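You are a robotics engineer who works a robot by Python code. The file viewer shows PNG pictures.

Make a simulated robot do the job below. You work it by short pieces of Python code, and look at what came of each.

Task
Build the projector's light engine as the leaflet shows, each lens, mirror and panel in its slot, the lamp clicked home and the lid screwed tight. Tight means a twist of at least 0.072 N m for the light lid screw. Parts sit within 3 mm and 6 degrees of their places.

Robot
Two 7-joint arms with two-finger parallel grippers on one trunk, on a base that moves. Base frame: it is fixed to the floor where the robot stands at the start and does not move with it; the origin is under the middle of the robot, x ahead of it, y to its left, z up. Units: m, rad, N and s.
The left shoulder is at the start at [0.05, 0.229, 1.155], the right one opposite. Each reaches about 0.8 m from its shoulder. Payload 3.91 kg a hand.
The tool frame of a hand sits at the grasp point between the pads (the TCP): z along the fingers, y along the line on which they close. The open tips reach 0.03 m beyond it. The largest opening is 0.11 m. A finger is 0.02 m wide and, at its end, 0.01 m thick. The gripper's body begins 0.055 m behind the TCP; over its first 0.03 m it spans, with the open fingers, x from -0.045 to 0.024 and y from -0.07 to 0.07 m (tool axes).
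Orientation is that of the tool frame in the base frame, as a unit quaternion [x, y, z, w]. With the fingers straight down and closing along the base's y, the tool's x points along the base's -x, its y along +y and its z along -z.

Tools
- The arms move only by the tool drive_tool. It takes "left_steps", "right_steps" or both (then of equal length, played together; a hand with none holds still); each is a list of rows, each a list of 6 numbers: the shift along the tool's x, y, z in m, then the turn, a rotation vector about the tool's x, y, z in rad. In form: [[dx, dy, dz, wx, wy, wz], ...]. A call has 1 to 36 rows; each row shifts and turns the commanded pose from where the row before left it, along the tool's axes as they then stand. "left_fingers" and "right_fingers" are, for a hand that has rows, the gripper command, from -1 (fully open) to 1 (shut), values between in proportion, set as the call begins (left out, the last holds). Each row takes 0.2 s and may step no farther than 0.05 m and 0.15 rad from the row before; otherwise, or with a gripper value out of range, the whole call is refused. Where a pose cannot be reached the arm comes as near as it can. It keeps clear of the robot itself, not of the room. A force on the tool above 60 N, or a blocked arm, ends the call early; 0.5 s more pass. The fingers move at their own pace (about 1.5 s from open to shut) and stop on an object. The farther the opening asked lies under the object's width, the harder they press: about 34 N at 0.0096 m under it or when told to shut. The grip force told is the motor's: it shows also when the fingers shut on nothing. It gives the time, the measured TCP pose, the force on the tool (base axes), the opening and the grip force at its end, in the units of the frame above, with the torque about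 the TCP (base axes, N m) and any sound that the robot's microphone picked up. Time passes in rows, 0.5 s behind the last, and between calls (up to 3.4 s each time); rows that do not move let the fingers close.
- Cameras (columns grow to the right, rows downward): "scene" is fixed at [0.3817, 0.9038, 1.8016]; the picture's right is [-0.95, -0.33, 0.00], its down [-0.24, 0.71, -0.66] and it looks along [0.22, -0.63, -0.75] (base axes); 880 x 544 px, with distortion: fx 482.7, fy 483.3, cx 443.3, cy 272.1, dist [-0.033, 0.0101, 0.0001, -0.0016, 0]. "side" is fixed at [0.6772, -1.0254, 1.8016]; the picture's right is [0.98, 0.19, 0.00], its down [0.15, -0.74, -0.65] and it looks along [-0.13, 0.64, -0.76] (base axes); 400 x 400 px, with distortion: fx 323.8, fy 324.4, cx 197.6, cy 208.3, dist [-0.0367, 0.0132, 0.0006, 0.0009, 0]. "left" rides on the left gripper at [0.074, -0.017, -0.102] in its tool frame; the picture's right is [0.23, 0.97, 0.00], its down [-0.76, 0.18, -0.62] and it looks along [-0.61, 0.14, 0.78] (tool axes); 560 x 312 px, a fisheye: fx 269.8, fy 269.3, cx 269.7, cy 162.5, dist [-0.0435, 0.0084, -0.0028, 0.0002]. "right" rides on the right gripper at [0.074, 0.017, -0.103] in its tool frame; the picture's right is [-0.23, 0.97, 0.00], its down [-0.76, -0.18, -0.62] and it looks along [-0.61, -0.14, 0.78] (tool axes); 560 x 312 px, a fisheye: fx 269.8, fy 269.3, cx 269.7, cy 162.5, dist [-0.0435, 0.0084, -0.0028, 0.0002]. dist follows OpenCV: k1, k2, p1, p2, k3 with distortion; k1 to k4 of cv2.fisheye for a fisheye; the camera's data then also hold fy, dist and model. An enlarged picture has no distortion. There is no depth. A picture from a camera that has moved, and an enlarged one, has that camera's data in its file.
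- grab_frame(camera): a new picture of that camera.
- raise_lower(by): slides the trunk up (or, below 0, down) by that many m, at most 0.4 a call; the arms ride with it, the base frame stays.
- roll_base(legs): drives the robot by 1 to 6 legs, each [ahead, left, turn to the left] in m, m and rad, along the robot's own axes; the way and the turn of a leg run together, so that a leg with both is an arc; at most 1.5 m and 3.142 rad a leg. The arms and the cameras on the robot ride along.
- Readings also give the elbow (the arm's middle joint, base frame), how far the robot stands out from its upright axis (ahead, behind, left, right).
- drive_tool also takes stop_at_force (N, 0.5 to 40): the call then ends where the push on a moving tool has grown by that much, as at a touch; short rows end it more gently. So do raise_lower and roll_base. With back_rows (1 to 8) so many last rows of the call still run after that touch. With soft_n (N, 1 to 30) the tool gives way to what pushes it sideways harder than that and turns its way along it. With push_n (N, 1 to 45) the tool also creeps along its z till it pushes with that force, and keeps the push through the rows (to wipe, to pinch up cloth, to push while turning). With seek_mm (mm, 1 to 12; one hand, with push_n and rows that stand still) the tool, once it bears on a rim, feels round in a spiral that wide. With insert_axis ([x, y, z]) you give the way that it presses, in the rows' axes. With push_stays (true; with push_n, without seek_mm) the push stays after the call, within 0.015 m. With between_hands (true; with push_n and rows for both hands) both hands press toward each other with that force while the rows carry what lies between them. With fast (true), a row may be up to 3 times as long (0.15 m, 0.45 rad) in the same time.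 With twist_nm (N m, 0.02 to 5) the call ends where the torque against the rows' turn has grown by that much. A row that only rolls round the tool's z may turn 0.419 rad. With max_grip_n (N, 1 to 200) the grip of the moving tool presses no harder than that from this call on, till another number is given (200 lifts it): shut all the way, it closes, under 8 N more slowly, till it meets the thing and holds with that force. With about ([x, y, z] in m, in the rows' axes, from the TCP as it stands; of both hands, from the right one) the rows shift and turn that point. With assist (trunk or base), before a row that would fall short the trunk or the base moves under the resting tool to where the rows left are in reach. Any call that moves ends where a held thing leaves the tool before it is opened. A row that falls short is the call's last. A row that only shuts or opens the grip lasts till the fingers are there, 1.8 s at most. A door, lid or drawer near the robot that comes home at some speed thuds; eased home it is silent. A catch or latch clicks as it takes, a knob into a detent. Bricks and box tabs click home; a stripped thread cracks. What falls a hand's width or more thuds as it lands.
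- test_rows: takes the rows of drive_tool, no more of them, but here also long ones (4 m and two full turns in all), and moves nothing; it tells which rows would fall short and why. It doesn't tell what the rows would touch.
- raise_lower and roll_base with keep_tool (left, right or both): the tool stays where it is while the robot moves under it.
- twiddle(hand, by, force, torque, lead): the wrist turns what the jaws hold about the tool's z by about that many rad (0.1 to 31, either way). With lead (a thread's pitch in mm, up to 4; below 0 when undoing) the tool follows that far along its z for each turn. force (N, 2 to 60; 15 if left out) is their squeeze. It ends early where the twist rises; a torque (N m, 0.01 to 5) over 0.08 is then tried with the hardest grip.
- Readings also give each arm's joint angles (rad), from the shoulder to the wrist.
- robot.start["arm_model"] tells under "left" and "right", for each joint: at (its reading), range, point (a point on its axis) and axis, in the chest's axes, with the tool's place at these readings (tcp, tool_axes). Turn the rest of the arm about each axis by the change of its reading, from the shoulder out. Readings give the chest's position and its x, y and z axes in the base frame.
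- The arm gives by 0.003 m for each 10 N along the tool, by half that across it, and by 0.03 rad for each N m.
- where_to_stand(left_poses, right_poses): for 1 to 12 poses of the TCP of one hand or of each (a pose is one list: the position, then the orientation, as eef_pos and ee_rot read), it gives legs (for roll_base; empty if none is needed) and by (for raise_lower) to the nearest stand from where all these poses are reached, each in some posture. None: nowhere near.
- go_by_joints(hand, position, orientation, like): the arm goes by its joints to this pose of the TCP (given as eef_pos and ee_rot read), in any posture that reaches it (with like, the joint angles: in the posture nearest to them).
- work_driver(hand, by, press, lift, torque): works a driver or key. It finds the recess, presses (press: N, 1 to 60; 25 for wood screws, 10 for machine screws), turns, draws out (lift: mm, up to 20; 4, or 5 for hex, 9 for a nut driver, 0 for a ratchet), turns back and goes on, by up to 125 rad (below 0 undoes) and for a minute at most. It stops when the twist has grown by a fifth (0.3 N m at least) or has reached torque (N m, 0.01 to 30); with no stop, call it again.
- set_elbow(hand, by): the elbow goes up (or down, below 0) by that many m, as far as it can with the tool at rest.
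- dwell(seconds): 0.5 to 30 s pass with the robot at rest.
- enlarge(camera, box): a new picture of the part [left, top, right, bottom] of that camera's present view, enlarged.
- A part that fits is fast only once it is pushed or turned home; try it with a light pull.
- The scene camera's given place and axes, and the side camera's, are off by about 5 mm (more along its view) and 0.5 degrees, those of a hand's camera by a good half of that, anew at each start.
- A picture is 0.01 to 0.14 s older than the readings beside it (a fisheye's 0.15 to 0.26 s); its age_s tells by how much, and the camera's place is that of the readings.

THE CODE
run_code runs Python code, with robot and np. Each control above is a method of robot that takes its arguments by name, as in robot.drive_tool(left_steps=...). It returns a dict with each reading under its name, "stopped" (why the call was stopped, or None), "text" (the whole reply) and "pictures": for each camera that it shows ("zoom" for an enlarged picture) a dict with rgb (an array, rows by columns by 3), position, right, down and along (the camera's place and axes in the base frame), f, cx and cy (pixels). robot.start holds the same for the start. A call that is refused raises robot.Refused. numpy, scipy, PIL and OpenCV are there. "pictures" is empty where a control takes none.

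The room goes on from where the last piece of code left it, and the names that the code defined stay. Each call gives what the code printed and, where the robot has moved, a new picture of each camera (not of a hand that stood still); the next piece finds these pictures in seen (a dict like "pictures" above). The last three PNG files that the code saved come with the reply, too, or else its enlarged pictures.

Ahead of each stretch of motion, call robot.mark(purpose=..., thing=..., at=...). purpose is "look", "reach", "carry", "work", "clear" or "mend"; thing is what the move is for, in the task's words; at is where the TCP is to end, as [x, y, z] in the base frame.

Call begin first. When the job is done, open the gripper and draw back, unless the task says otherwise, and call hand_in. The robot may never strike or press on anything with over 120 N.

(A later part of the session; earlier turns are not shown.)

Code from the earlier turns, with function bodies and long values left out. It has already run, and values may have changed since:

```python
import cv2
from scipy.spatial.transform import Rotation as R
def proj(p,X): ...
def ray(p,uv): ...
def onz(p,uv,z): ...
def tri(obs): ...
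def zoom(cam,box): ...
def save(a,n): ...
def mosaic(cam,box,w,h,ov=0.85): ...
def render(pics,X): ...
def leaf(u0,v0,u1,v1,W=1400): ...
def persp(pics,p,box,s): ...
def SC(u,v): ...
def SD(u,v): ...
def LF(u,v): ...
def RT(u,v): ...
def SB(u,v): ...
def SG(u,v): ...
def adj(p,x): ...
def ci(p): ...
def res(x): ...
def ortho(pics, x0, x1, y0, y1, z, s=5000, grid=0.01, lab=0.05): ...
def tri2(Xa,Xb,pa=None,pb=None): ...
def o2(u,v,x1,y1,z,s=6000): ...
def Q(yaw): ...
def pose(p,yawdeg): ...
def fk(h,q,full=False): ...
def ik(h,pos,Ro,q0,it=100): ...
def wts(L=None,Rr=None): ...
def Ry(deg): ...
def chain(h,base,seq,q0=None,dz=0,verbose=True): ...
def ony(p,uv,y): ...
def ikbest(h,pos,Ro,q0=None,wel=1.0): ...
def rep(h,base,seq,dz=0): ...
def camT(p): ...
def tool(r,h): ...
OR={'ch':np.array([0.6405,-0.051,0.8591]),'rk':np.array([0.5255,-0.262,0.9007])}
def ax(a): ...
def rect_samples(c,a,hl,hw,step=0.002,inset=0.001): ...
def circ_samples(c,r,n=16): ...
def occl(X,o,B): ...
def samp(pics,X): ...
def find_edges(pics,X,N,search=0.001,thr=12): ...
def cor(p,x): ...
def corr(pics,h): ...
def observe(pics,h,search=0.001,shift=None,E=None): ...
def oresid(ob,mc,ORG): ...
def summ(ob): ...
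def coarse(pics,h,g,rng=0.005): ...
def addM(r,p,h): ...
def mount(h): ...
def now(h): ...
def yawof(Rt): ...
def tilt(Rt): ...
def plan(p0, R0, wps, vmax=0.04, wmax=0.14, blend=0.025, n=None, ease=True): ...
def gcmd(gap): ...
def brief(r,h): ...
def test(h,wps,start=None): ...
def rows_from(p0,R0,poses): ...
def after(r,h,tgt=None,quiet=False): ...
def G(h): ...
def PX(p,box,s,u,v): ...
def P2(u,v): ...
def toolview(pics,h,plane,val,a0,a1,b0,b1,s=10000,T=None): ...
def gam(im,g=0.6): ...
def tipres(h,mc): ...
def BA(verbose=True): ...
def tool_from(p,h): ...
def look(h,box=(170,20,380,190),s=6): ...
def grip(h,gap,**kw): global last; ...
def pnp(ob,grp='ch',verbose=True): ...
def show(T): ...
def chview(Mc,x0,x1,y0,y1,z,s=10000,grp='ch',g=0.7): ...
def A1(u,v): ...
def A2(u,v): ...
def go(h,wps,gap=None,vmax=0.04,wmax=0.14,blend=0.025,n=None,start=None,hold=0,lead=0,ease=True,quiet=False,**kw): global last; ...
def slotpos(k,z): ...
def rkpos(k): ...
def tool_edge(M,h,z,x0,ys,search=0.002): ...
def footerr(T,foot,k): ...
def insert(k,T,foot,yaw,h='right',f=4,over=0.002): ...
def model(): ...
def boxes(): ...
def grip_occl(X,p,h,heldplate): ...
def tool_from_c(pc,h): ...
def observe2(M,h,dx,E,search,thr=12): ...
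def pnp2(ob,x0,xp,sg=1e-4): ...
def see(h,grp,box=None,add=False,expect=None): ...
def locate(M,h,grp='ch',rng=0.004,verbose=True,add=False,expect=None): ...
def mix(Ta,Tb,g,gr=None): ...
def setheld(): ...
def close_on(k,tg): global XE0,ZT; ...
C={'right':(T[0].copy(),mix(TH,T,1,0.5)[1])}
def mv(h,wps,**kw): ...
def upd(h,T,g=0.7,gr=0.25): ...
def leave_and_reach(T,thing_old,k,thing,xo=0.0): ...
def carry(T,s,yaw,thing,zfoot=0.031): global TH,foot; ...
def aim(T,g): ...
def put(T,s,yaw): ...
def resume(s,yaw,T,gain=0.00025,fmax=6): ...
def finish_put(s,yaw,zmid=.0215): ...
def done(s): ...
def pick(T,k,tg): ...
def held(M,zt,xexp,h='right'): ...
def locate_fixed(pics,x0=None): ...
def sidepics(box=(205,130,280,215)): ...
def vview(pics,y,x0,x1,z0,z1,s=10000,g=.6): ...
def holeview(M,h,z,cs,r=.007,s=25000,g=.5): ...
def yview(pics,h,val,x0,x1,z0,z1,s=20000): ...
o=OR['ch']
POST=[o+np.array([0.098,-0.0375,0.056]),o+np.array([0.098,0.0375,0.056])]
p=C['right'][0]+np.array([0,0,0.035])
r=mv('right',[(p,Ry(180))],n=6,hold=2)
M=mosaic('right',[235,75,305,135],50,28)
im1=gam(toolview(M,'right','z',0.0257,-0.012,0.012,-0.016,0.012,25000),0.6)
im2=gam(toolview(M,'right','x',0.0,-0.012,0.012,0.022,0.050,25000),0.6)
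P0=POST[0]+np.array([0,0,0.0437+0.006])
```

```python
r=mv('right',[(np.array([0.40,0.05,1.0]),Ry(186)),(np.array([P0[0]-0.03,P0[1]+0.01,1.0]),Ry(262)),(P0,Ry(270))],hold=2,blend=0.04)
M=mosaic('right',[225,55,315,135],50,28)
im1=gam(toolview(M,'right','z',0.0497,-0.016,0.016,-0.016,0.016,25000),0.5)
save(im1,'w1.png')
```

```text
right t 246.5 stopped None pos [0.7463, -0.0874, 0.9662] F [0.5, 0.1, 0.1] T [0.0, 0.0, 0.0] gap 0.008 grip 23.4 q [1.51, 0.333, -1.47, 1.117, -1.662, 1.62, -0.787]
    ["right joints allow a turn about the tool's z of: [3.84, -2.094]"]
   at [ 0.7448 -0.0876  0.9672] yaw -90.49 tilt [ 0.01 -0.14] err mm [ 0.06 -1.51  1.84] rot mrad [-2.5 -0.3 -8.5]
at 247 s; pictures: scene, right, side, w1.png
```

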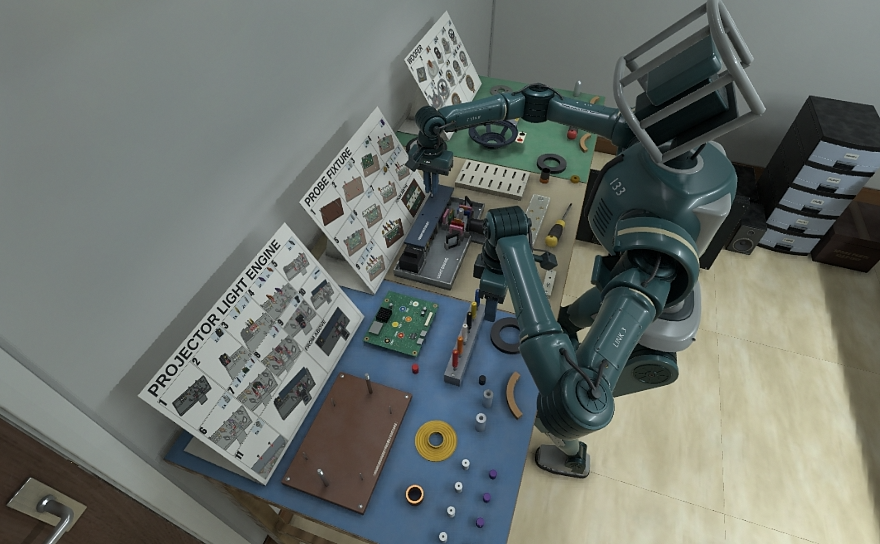

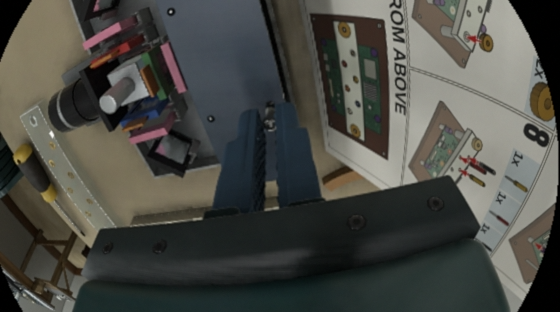

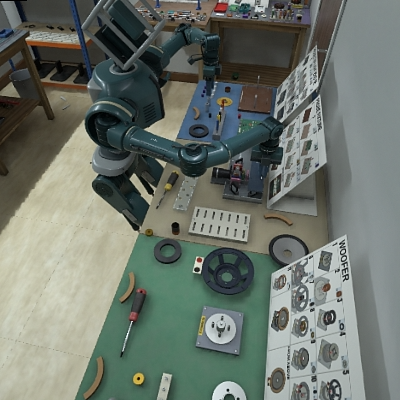

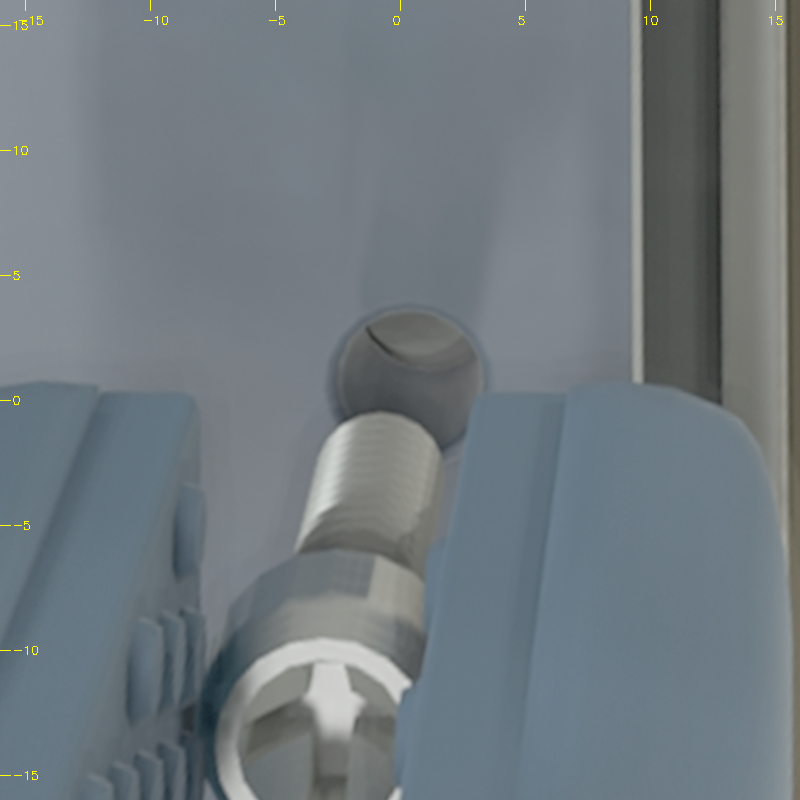

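```python
MM=mosaic('right',[155,0,300,135],60,34)
im=holeview(MM,'right',0.0497,[(0.0,0.0),(0.0,-0.040),(0.075,-0.040),(0.075,0.0)],r=0.006)
save(im,'w1.png')
im2=gam(toolview(MM,'right','x',0.0,-0.012,0.012,0.022,0.060,25000),0.6)
save(im2,'w2.png')
```

```text
at 247 s; pictures: w1.png, w2.png
```

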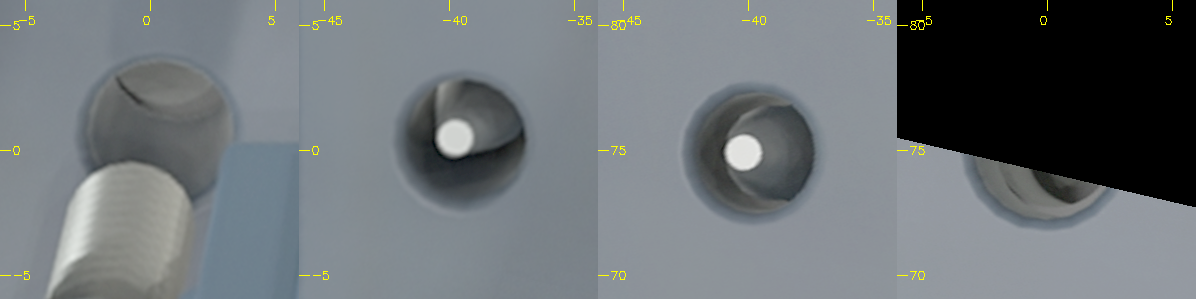

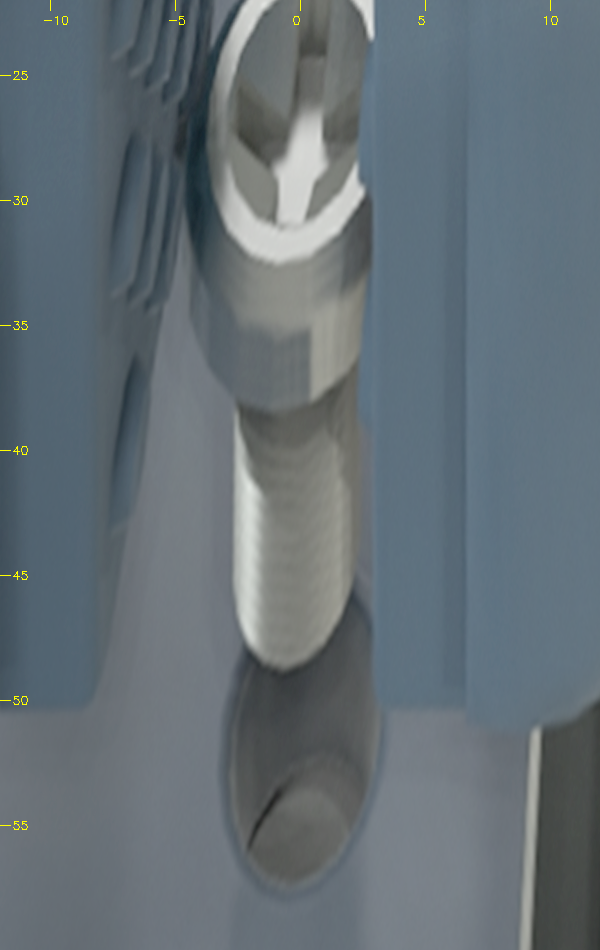

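```python
pa=C['right'][0]+np.array([0.0003,0.00045,-0.004])
pb=pa+np.array([0,0,-0.013])
rows=rows_from(C['right'][0],C['right'][1],[(pa+(pb-pa)*k/7,Ry(270)) for k in range(8)])
print(np.round(rows,5))
r=robot.drive_tool(right_steps=rows,stop_at_force=2.5);last=r;after(r,'right')
print(r['text'][:1500])
M=mosaic('right',[225,55,315,135],50,28)
im1=gam(toolview(M,'right','z',0.0357,-0.016,0.016,-0.016,0.016,25000),0.5)
save(im1,'w1.png')
```

```text
[[0.00045 0.0003  0.004   0.      0.      0.     ]
 [0.      0.      0.00186 0.      0.      0.     ]
 [0.      0.      0.00186 0.      0.      0.     ]
 [0.      0.      0.00186 0.      0.      0.     ]
 [0.      0.      0.00186 0.      0.      0.     ]
 [0.      0.      0.00186 0.      0.      0.     ]
 [0.      0.      0.00186 0.      0.      0.     ]
 [0.      0.      0.00186 0.      0.      0.     ]]
right t 248.8 stopped stopped in row 8 (right hand): the force on the tool changed by as much as was asked; the commanded pose now lies on the row's line, as far along as the tool got pos [0.7449, -0.0872, 0.9496] F [-1.2, 1.1, -0.7] T [0.01, 0.05, -0.01] gap 0.008 grip 23.5 q [1.485, 0.333, -1.48, 1.121, -1.674, 1.592, -0.782]
    ["right joints allow a turn about the tool's z of: [3.84, -2.094]", "stopped in row 8 (right hand): the force on the tool changed by as much as was asked; the commanded pose now lies on the row's line, as far along as the tool got"]
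   at [ 0.7439 -0.0858  0.9511] yaw -90.55 tilt [ 0.   -0.09]
time: 248.8
left_eef_pos: [0.4667, 0.3185, 1.0619]
left_ee_rot: [0.0, 1.0, 0.001, 0.004]
left_force: [0.0, -0.8, -0.4]
left_ft_torque: [0.01, 0.02, -0.02]
left_finger_gap: 0.056
left_finger_force: 0.1
left_joint angles: [1.738, 1.367, -1.365, 2.36, -1.286, 1.801, -2.112]
left_elbow: [0.2986, 0.5578, 1.174]
right_eef_pos: [0.7449, -0.0872, 0.9496]
right_ee_rot: [0.71, 0.704, 0.0, 0.001]
right_force: [-1.2, 1.1, -0.7]
right_ft_torque: [0.01, 0.05, -0.01]
right_finger_gap: 0.008
right_finger_force: 23.5
right_joint angles: [1.485, 0.333, -1.48, 1.121, -1.674, 1.592, -0.782]
right_elbow: [0.5171, -0.2821, 1.1334]
right joints allow a turn about the tool's z of: [3.84, -2.094]
trunk travel left (down, up): [-0.379, 0.124]
robot x, y, heading: [0.1699, 0.0315, -0.005]
stands out: [0.632, 0.295, 0.591, 0.378]
chest position: [0.1694, 0.0299, 1.1598]
chest axes: [[1.0, -0.0016, 0.0], [0.0016, 1.0, -0.0001], [0.0, 0.0001, 1.0]]
stopped in row 8 (right hand): the force on the tool changed by as much as was asked; the commanded pose now lies on the row's line, as far along as the tool got
at 249 s; pictures: scene, right, side, w1.png
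```

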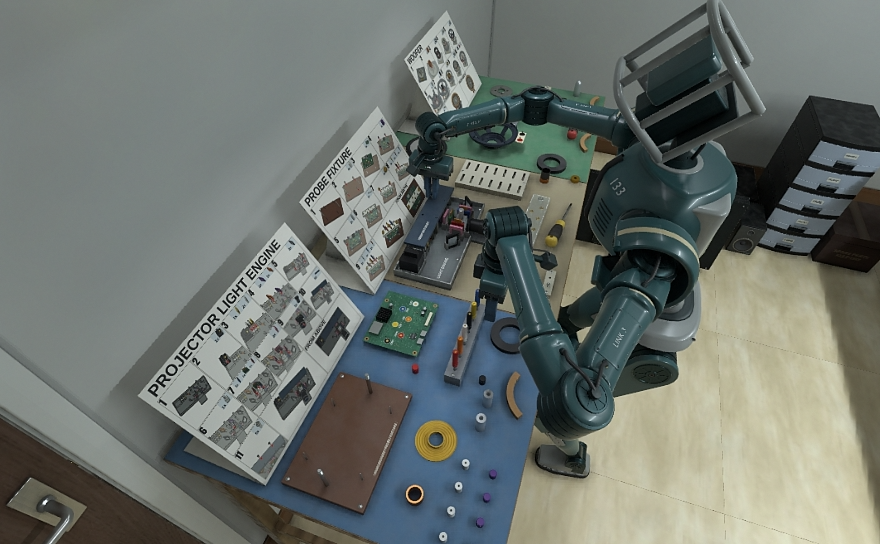

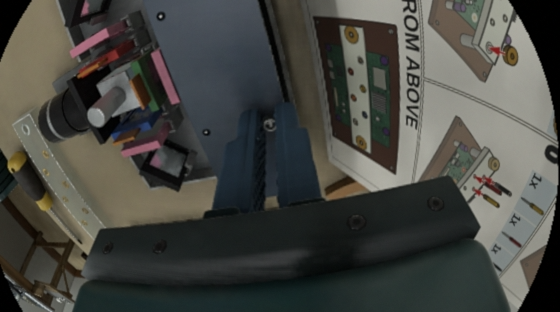

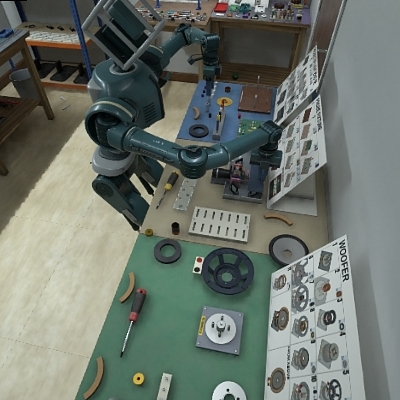

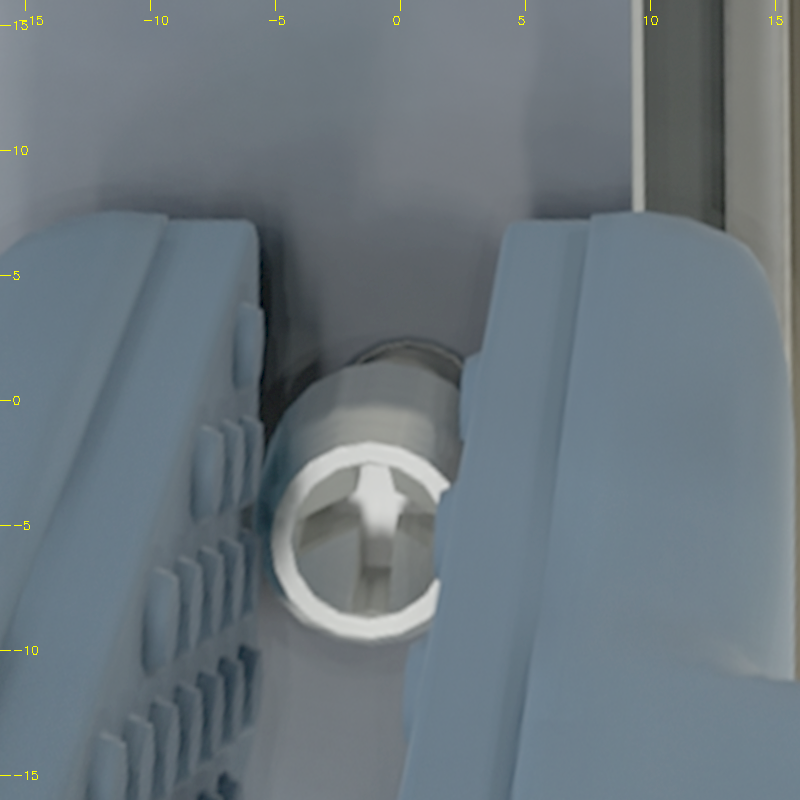

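```python
def lidmeas(z,yaw=270,post=0,sv='w1.png'):
    # views of the lid holes in the tool frame for the nominal pose
    Rm=Ry(yaw); cs=[]
    for c in [(0.058,-0.0375),(0.058,0.0375),(0.098,0.0375 if post==0 else -0.0375)]:
        d=np.array([c[0]-0.098,c[1]-(-0.0375 if post==0 else 0.0375),0]); q=Rm.T@d; cs.append((q[0],q[1]))
    p=robot.grab_frame(camera='right')['pictures']['right']
    t,Rt=tool_from(p,'right'); ims=[]
    for c in cs:
        X=t+Rt@np.array([c[0],c[1],z]); uv=np.array(proj(p,X)).ravel()
        if not(10<uv[0]<550 and 5<uv[1]<305): print('out of view',c,uv); continue
        l=int(np.clip(uv[0]-25,0,510)); tp=int(np.clip(uv[1]-14,0,284))
        Z=[zoom('right',[l,tp,l+50,tp+28])]
        im=holeview(Z,'right',z,[c],r=0.005,s=30000).copy()
        cv2.drawMarker(im,(150,150),(255,0,0),0,20,1); cv2.circle(im,(150,150),75,(255,0,0),1)
        ims.append(im); print(np.round(c,4),uv.round())
    save(np.hstack(ims),sv)
lidmeas(0.034)
```

```text
[-0.   -0.04] [205. 132.]
[ 0.075 -0.04 ] [160.  16.]
out of view (np.float64(0.075), np.float64(-1.6653345369377347e-17)) [233.31517786  -9.51681543]
at 249 s; pictures: w1.png
```

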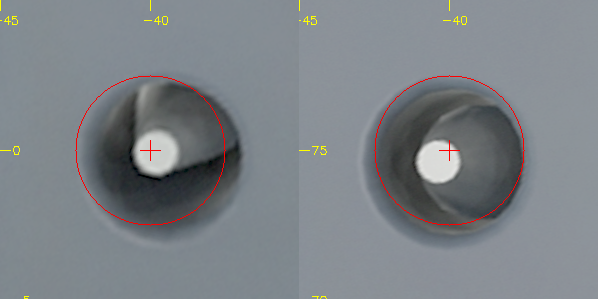

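```python
robot.mark(purpose='work',thing='first lid screw',at=[float(POST[0][0]),float(POST[0][1]),float(POST[0][2]+0.0305)])
rows=[[0,0,0,0,0,0.15]]+[[0,0,0,0,0,0.35]]*9+[[0,0,0,0,0,0.15]]+[[0.]*6]*2
r=robot.drive_tool(right_steps=rows,push_n=3.5,twist_nm=0.1);last=r;after(r,'right')
print('\n'.join(l for l in r['text'].split('\n') if not l.startswith('left')))
M=mosaic('right',[225,55,315,135],50,28)
im1=gam(toolview(M,'right','z',0.033,-0.016,0.016,-0.016,0.016,25000),0.5)
save(im1,'w1.png')
```

```text
right t 251.6 stopped None pos [0.7448, -0.0872, 0.9479] F [-2.2, -0.1, 4.6] T [-0.01, 0.07, 0.03] gap 0.008 grip 23.4 q [1.422, 0.326, -1.365, 1.119, -1.768, 1.649, 2.655]
    ["right joints allow a turn about the tool's z of: [0.349, -5.585]"]
   at [ 0.7447 -0.0877  0.9501] yaw 71.87 tilt [ 0.08 -0.14]
time: 251.6
right_eef_pos: [0.7448, -0.0872, 0.9479]
right_ee_rot: [-0.587, 0.809, -0.001, 0.001]
right_force: [-2.2, -0.1, 4.6]
right_mean force: [-1.92, 0.22, 3.75]
right_ft_torque: [-0.01, 0.07, 0.03]
right_finger_gap: 0.008
right_finger_force: 23.4
right_joint angles: [1.422, 0.326, -1.365, 1.119, -1.768, 1.649, 2.655]
right_elbow: [0.5156, -0.279, 1.1165]
right joints allow a turn about the tool's z of: [0.349, -5.585]
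trunk travel left (down, up): [-0.379, 0.124]
robot x, y, heading: [0.1698, 0.0315, -0.005]
stands out: [0.636, 0.295, 0.592, 0.379]
chest position: [0.1681, 0.0305, 1.1592]
chest axes: [[1.0, -0.0017, 0.0007], [0.0017, 1.0, -0.0001], [-0.0007, 0.0001, 1.0]]
at 252 s; pictures: scene, right, side, w1.png
```

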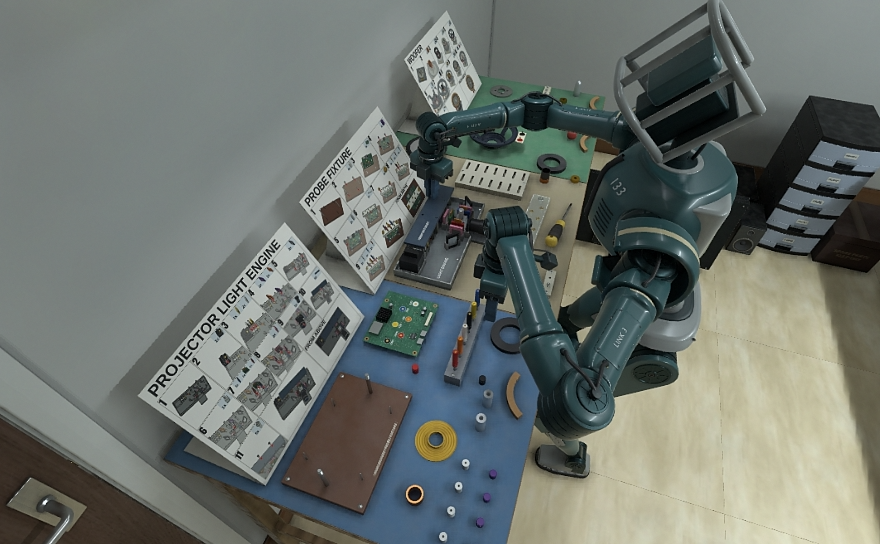

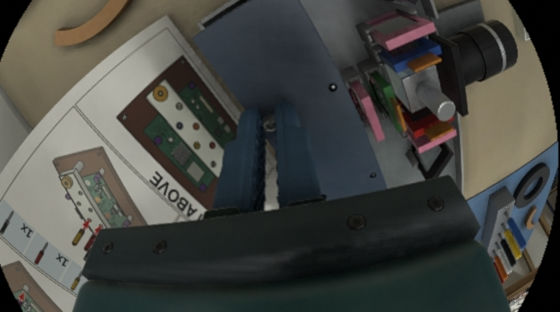

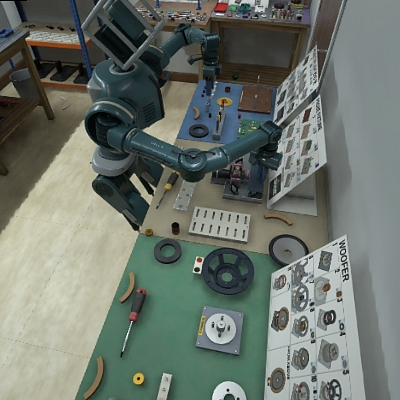

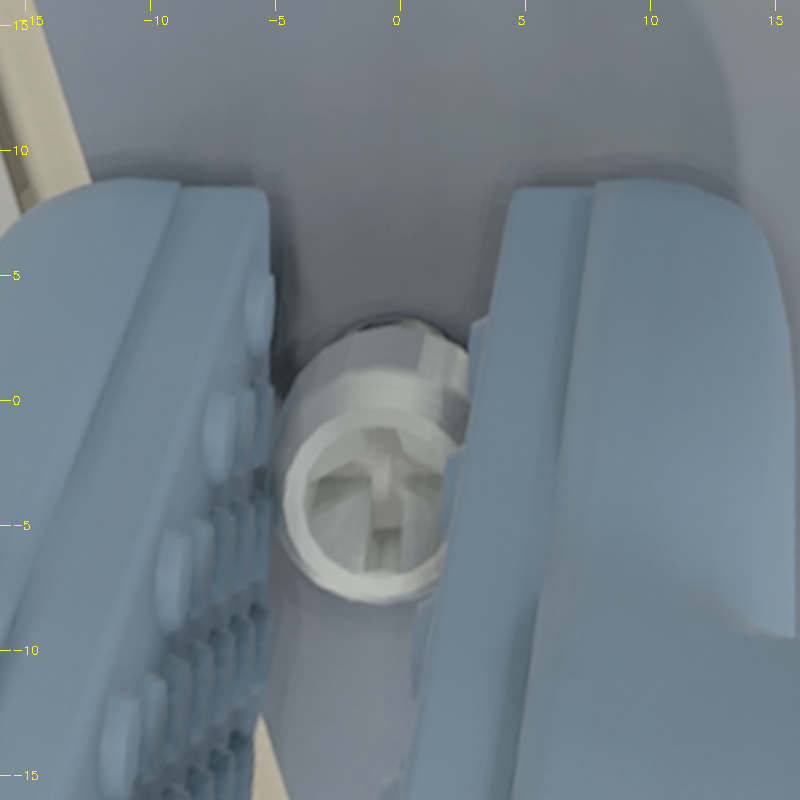

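```python
lidmeas(0.033,yaw=71.87,sv='w2.png')
Rc=Ry(270-np.degrees(3.45))
d=Rc.T@np.array([-0.0002,0,0.0026])
rows=[[d[0],d[1],d[2],0,0,0]]+[[0,0,0,0,0,-0.08]]+[[0,0,0,0,0,-0.4]]*8+[[0,0,0,0,0,-0.17]]+[[0.]*6]*2
r=robot.drive_tool(right_steps=rows,right_fingers=gcmd(0.017));last=r;after(r,'right')
print('\n'.join(l for l in r['text'].split('\n') if not l.startswith('left')))
M=mosaic('right',[225,55,315,135],50,28)
im1=gam(toolview(M,'right','z',0.0265,-0.016,0.016,-0.016,0.016,25000),0.5)
save(im1,'w1.png')
lidmeas(0.0337,yaw=270,sv='w3.png')
```

```text
[0.0124 0.038 ] [332.  87.]
[-0.0588  0.0614] [373. 175.]
[-0.0713  0.0233] [323. 197.]
right t 254.4 stopped None pos [0.7445, -0.0874, 0.9497] F [0.0, 0.1, -0.7] T [0.02, -0.02, 0.03] gap 0.0172 grip 0.0 q [1.487, 0.342, -1.484, 1.134, -1.672, 1.588, -0.787]
    ["right joints allow a turn about the tool's z of: [3.84, -2.094]"]
   at [ 0.7428 -0.0877  0.9523] yaw -89.98 tilt [ 0.31 -0.07]
time: 254.4
right_eef_pos: [0.7445, -0.0874, 0.9497]
right_ee_rot: [0.707, 0.708, 0.002, 0.001]
right_force: [0.0, 0.1, -0.7]
right_mean force: [-0.34, 0.54, -0.35]
right_ft_torque: [0.02, -0.02, 0.03]
right_finger_gap: 0.0172
right_finger_force: 0.0
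right_joint angles: [1.487, 0.342, -1.484, 1.134, -1.672, 1.588, -0.787]
right_elbow: [0.514, -0.2856, 1.1353]
right joints allow a turn about the tool's z of: [3.84, -2.094]
trunk travel left (down, up): [-0.379, 0.124]
robot x, y, heading: [0.1699, 0.0315, -0.005]
stands out: [0.63, 0.295, 0.591, 0.38]
chest position: [0.1685, 0.0305, 1.1601]
chest axes: [[1.0, -0.0016, 0.0], [0.0016, 1.0, 0.0], [0.0, 0.0, 1.0]]
[-0.   -0.04] [205. 132.]
[ 0.075 -0.04 ] [160.  16.]
out of view (np.float64(0.075), np.float64(-1.6653345369377347e-17)) [233.23254678  -9.49560311]
at 254 s; pictures: scene, right, side, w2.png, w1.png, w3.png
```

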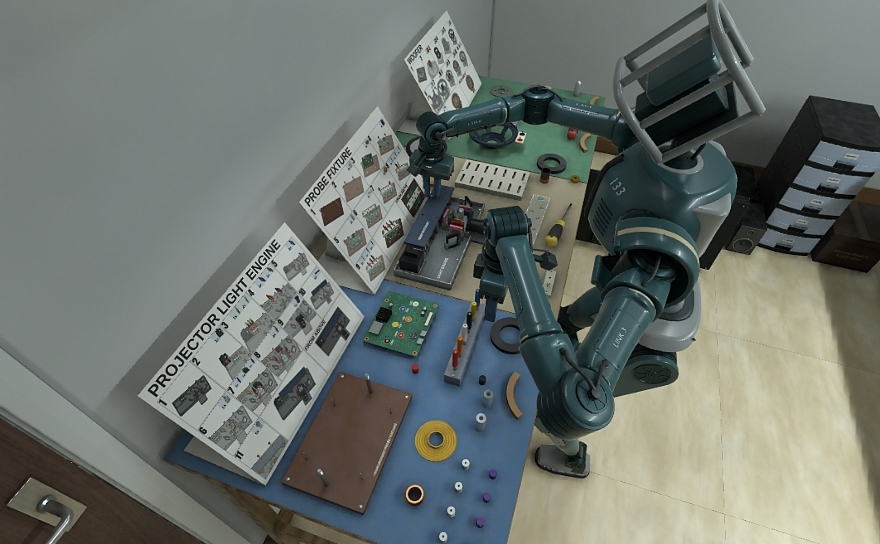

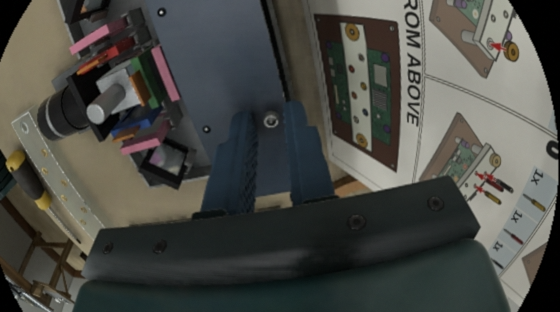

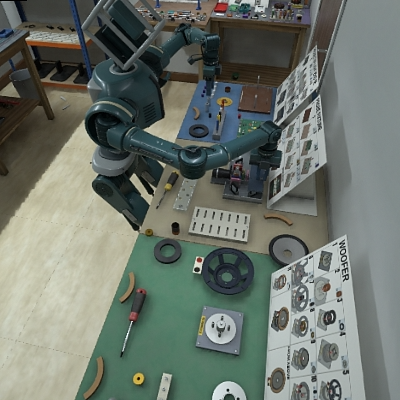

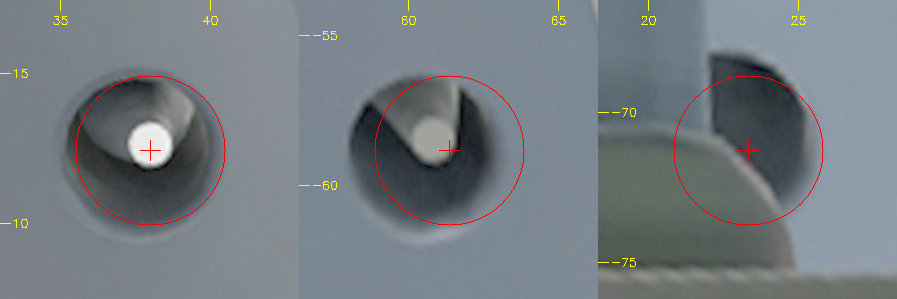

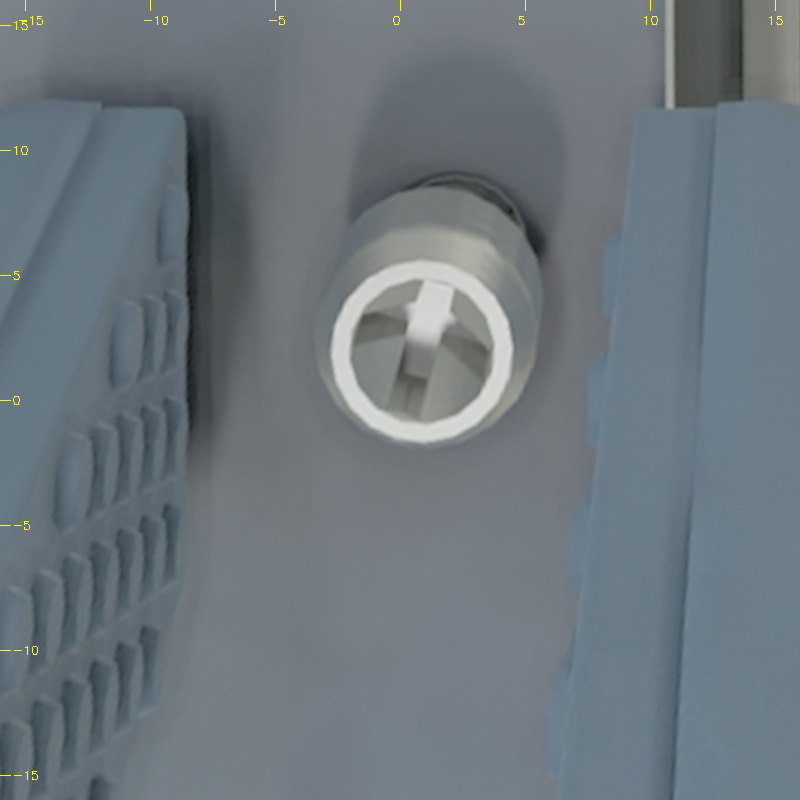

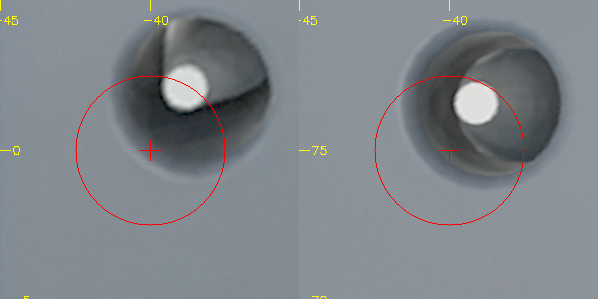

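```python
r=robot.drive_tool(right_steps=[[0.0011,0.0006,0.0006,0,0,0]]);last=r;after(r,'right')
r=robot.twiddle(hand='right',by=12.6,force=15,torque=0.1,lead=0.8);last=r;after(r,'right')
print('\n'.join(l for l in r['text'].split('\n') if not l.startswith('left')))
yw=yawof(now('right')[1])
M=mosaic('right',[225,55,315,135],50,28)
im1=gam(toolview(M,'right','z',0.0265,-0.016,0.016,-0.016,0.016,25000),0.5)
save(im1,'w1.png')
lidmeas(0.0321,yaw=yw,sv='w3.png')
```

```text
right t 254.9 stopped None pos [0.7431, -0.0854, 0.9494] F [0.5, 0.5, -1.5] T [0.02, 0.01, -0.01] gap 0.0172 grip 0.1 q [1.485, 0.337, -1.484, 1.127, -1.672, 1.587, -0.787]
    ["right joints allow a turn about the tool's z of: [3.84, -2.094]"]
   at [ 0.7435 -0.0856  0.9505] yaw -89.96 tilt [ 0.29 -0.06]
right t 290.6 stopped None pos [0.7428, -0.086, 0.949] F [0.6, 0.8, 0.7] T [0.01, 0.03, 0.0] gap 0.0148 grip 0.0 q [1.436, 0.325, -1.395, 1.115, -1.752, 1.641, 2.381]
    ['fingers rolled: 12.601', 'strokes: 5']
   at [ 0.7452 -0.0871  0.9499] yaw 87.93 tilt [ 0.05 -0.72]
time: 290.6
right_eef_pos: [0.7428, -0.086, 0.949]
right_ee_rot: [-0.694, 0.72, -0.003, -0.004]
right_force: [0.6, 0.8, 0.7]
right_mean force: [-0.05, -0.04, -0.13]
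right_ft_torque: [0.01, 0.03, 0.0]
right_finger_gap: 0.0148
right_finger_force: 0.0
right_joint angles: [1.436, 0.325, -1.395, 1.115, -1.752, 1.641, 2.381]
right_elbow: [0.5174, -0.2774, 1.1192]
trunk travel left (down, up): [-0.379, 0.124]
robot x, y, heading: [0.1699, 0.0315, -0.005]
stands out: [0.632, 0.295, 0.591, 0.377]
chest position: [0.1685, 0.0305, 1.1601]
chest axes: [[1.0, -0.0016, 0.0], [0.0016, 1.0, 0.0], [0.0, 0.0, 1.0]]
fingers rolled: 12.601
strokes: 5
[0.0014 0.04  ] [338. 105.]
[-0.0735  0.0427] [349. 195.]
[-0.075   0.0027] [296. 206.]
at 291 s; pictures: scene, right, side, w1.png, w3.png
```

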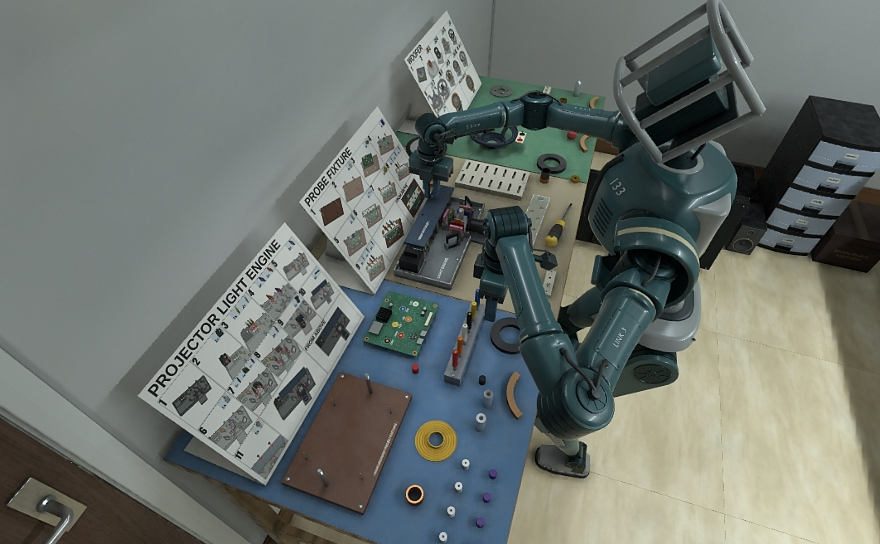

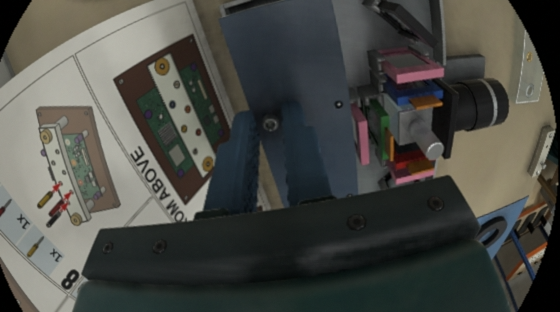

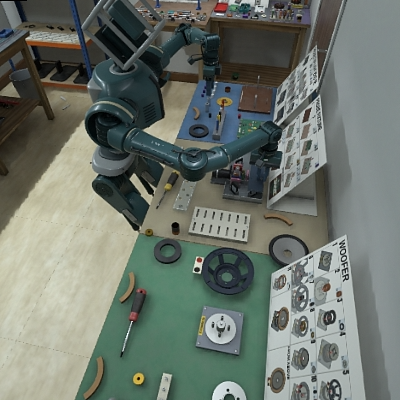

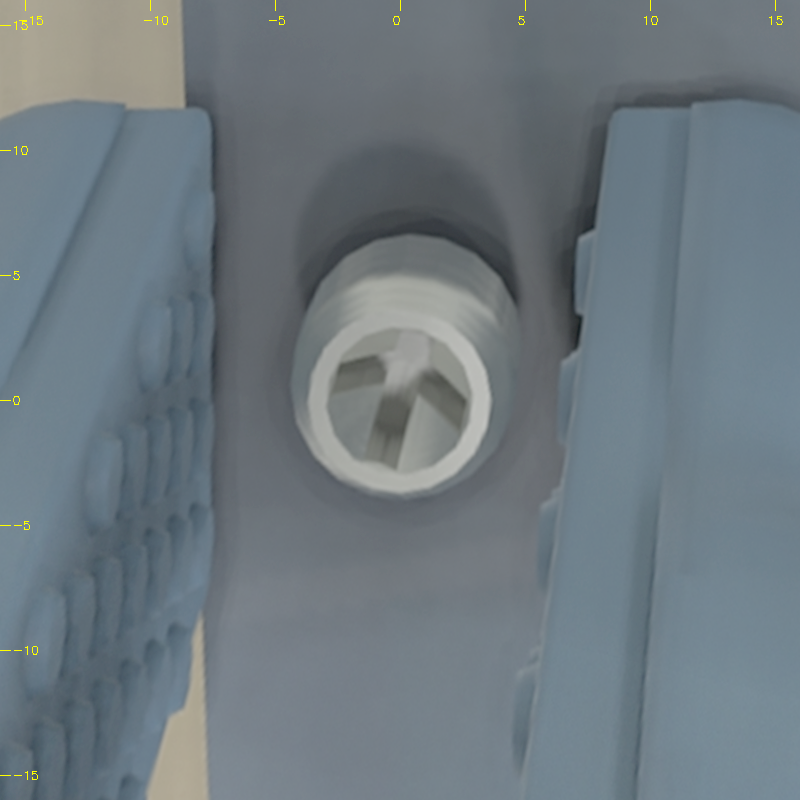

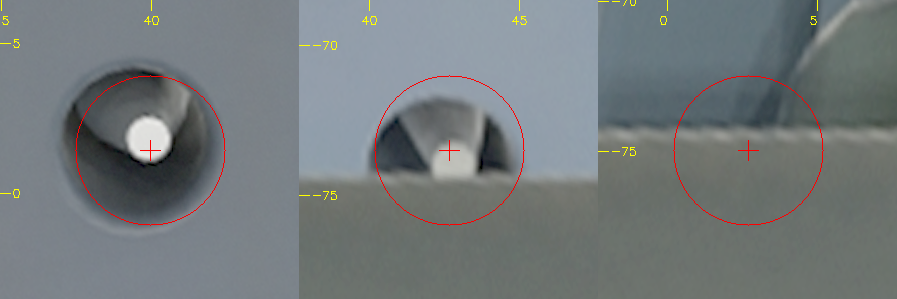

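```python
def square_row(dtool,gain=0.8,pz=0.028):
    t,Rt=now('right')
    w=np.cross(Rt[:,2],[0,0,-1.0])*gain
    wl=Rt.T@w
    piv=np.array([0,0,pz])
    d=np.array(dtool)+piv-R.from_rotvec(wl).apply(piv)
    return [float(v) for v in (*d,*wl)]
row=square_row([0,0,0.0004]);print(row)
r=robot.drive_tool(right_steps=[row]);last=r;after(r,'right')
r=robot.twiddle(hand='right',by=19,force=15,torque=0.11,lead=0.8);last=r;after(r,'right')
print('\n'.join(l for l in r['text'].split('\n') if not l.startswith('left')))
yw=yawof(now('right')[1])
M=mosaic('right',[225,55,315,135],50,28)
im1=gam(toolview(M,'right','z',0.0265,-0.016,0.016,-0.016,0.016,25000),0.5)
save(im1,'w1.png')
lidmeas(0.0305,yaw=yw,sv='w3.png')
```

```text
[0.0002807800297185673, -3.070183727084583e-05, 0.0004014246796002277, -0.0010965127856813544, -0.01002802828489872, 2.961431513926003e-23]
right t 291.3 stopped None pos [0.7453, -0.0888, 0.9477] F [0.2, 0.5, -0.3] T [0.02, 0.0, 0.01] gap 0.0148 grip 0.0 q [1.431, 0.333, -1.389, 1.126, -1.752, 1.63, 2.381]
    ["right joints allow a turn about the tool's z of: [0.524, -5.236]"]
   at [ 0.7459 -0.0875  0.9495] yaw 87.84 tilt [ 0.32 -0.02]
right t 349.2 stopped the twist at the wrist rose to the torque asked for pos [0.744, -0.0866, 0.9463] F [0.7, -0.4, 0.4] T [-0.02, 0.02, 0.01] gap 0.0153 grip 0.1 q [1.438, 0.339, -1.405, 1.138, -1.747, 1.62, 2.203]
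    ['fingers rolled: 15.499', 'strokes: 7', 'stopped: the twist at the wrist rose to the torque asked for']
   at [ 0.7442 -0.0864  0.9475] yaw 98.68 tilt [ 0.75 -0.14]
time: 349.2
right_eef_pos: [0.744, -0.0866, 0.9463]
right_ee_rot: [0.759, -0.651, 0.006, -0.003]
right_force: [0.7, -0.4, 0.4]
right_mean force: [0.14, -0.06, 0.19]
right_ft_torque: [-0.02, 0.02, 0.01]
right_finger_gap: 0.0153
right_finger_force: 0.1
right_joint angles: [1.438, 0.339, -1.405, 1.138, -1.747, 1.62, 2.203]
right_elbow: [0.5148, -0.2832, 1.1255]
trunk travel left (down, up): [-0.379, 0.124]
robot x, y, heading: [0.1699, 0.0315, -0.005]
stands out: [0.633, 0.295, 0.591, 0.381]
chest position: [0.1685, 0.0305, 1.1601]
chest axes: [[1.0, -0.0016, 0.0], [0.0016, 1.0, 0.0], [0.0, 0.0, 1.0]]
fingers rolled: 15.499
strokes: 7
stopped: the twist at the wrist rose to the torque asked for
[-0.006   0.0395] [339. 117.]
[-0.0802  0.0282] [330. 206.]
[-0.0741 -0.0113] [277. 210.]
at 349 s; pictures: scene, right, side, w1.png, w3.png
```

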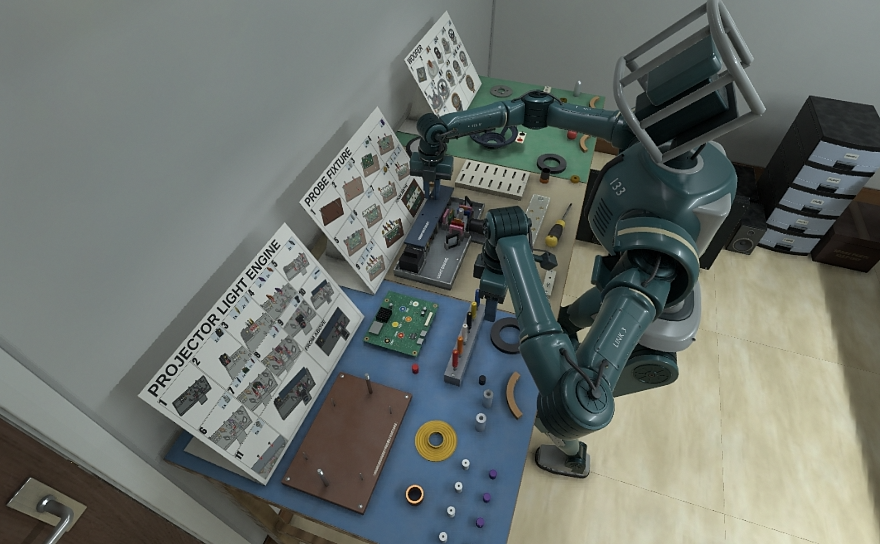

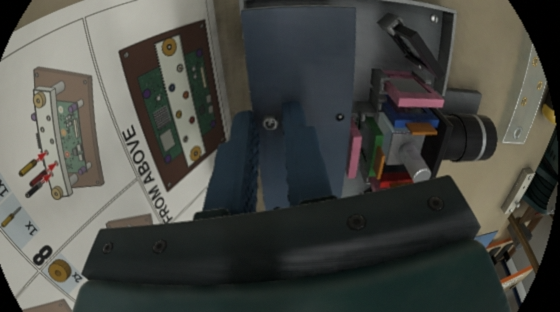

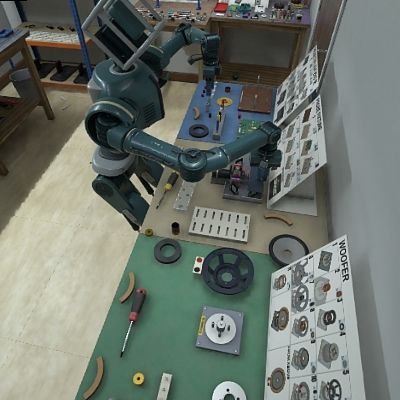

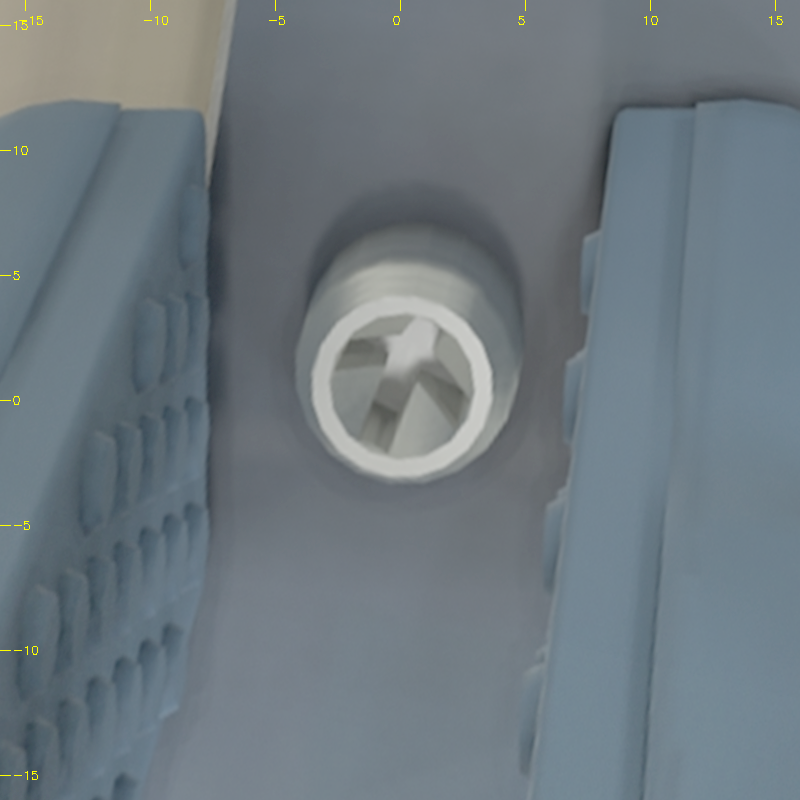

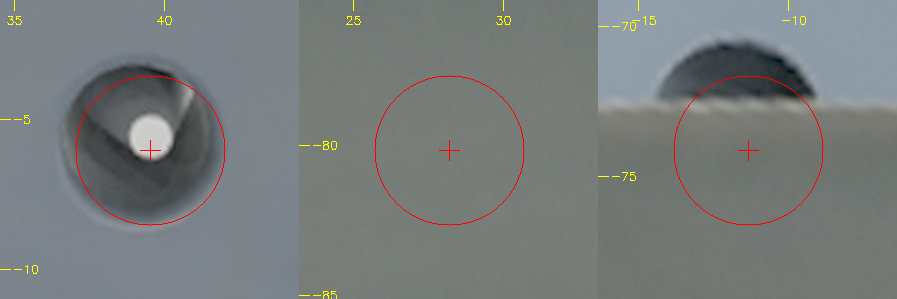

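```python
row=square_row([0.0003,0,-0.0007]);print(row)
r=robot.drive_tool(right_steps=[row]+[[0.]*6]*6,right_fingers=1,max_grip_n=200);last=r;after(r,'right')
print(r['right_mean force'])
M=mosaic('right',[235,85,305,135],50,28)
ia=gam(toolview(M,'right','z',0.0268,-0.010,0.010,-0.013,0.010,25000),0.5)
r=robot.drive_tool(right_steps=[[0,0,0,0,0,0.025]]*16,twist_nm=0.1);last=r;after(r,'right')
print('\n'.join(l for l in r['text'].split('\n') if not l.startswith('left')))
M=mosaic('right',[235,85,305,135],50,28)
ib=gam(toolview(M,'right','z',0.0268,-0.010,0.010,-0.013,0.010,25000),0.5)
save(np.hstack([ia,ib]),'w1.png')
```

```text
[0.00039791417448967355, -0.00028331740902633494, -0.0006983953836675501, -0.010118672187234432, -0.0034970016051946388, -3.2109607052085034e-21]
right t 350.7 stopped None pos [0.7444, -0.0868, 0.9464] F [0.8, -0.4, -0.2] T [0.0, 0.03, -0.01] gap 0.0073 grip 34.2 q [1.436, 0.333, -1.401, 1.124, -1.738, 1.625, 2.192]
    ["right joints allow a turn about the tool's z of: [0.873, -5.061]"]
   at [ 0.7445 -0.0868  0.9488] yaw 98.78 tilt [0.12 0.17]
[0.18, -0.07, -0.05]
right t 351.7 stopped stopped in row 3 (right hand): the torque grew by the amount asked; the commanded pose is now the measured one pos [0.7444, -0.0868, 0.9463] F [0.5, -0.4, 1.4] T [0.01, 0.03, -0.01] gap 0.0073 grip 34.4 q [1.436, 0.333, -1.4, 1.124, -1.74, 1.625, 2.224]
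    ["right joints allow a turn about the tool's z of: [0.698, -5.236]", 'stopped in row 3 (right hand): the torque grew by the amount asked; the commanded pose is now the measured one']
   at [ 0.7447 -0.0875  0.9483] yaw 96.81 tilt [0.15 0.16]
time: 351.7
right_eef_pos: [0.7444, -0.0868, 0.9463]
right_ee_rot: [0.748, -0.663, 0.0, -0.002]
right_force: [0.5, -0.4, 1.4]
right_ft_torque: [0.01, 0.03, -0.01]
right_finger_gap: 0.0073
right_finger_force: 34.4
right_joint angles: [1.436, 0.333, -1.4, 1.124, -1.74, 1.625, 2.224]
right_elbow: [0.5172, -0.2835, 1.1193]
right joints allow a turn about the tool's z of: [0.698, -5.236]
trunk travel left (down, up): [-0.379, 0.124]
robot x, y, heading: [0.1699, 0.0315, -0.005]
stands out: [0.634, 0.295, 0.591, 0.38]
chest position: [0.1685, 0.0305, 1.1601]
chest axes: [[1.0, -0.0016, 0.0], [0.0016, 1.0, 0.0], [0.0, 0.0, 1.0]]
stopped in row 3 (right hand): the torque grew by the amount asked; the commanded pose is now the measured one
at 352 s; pictures: scene, right, side, w1.png
```

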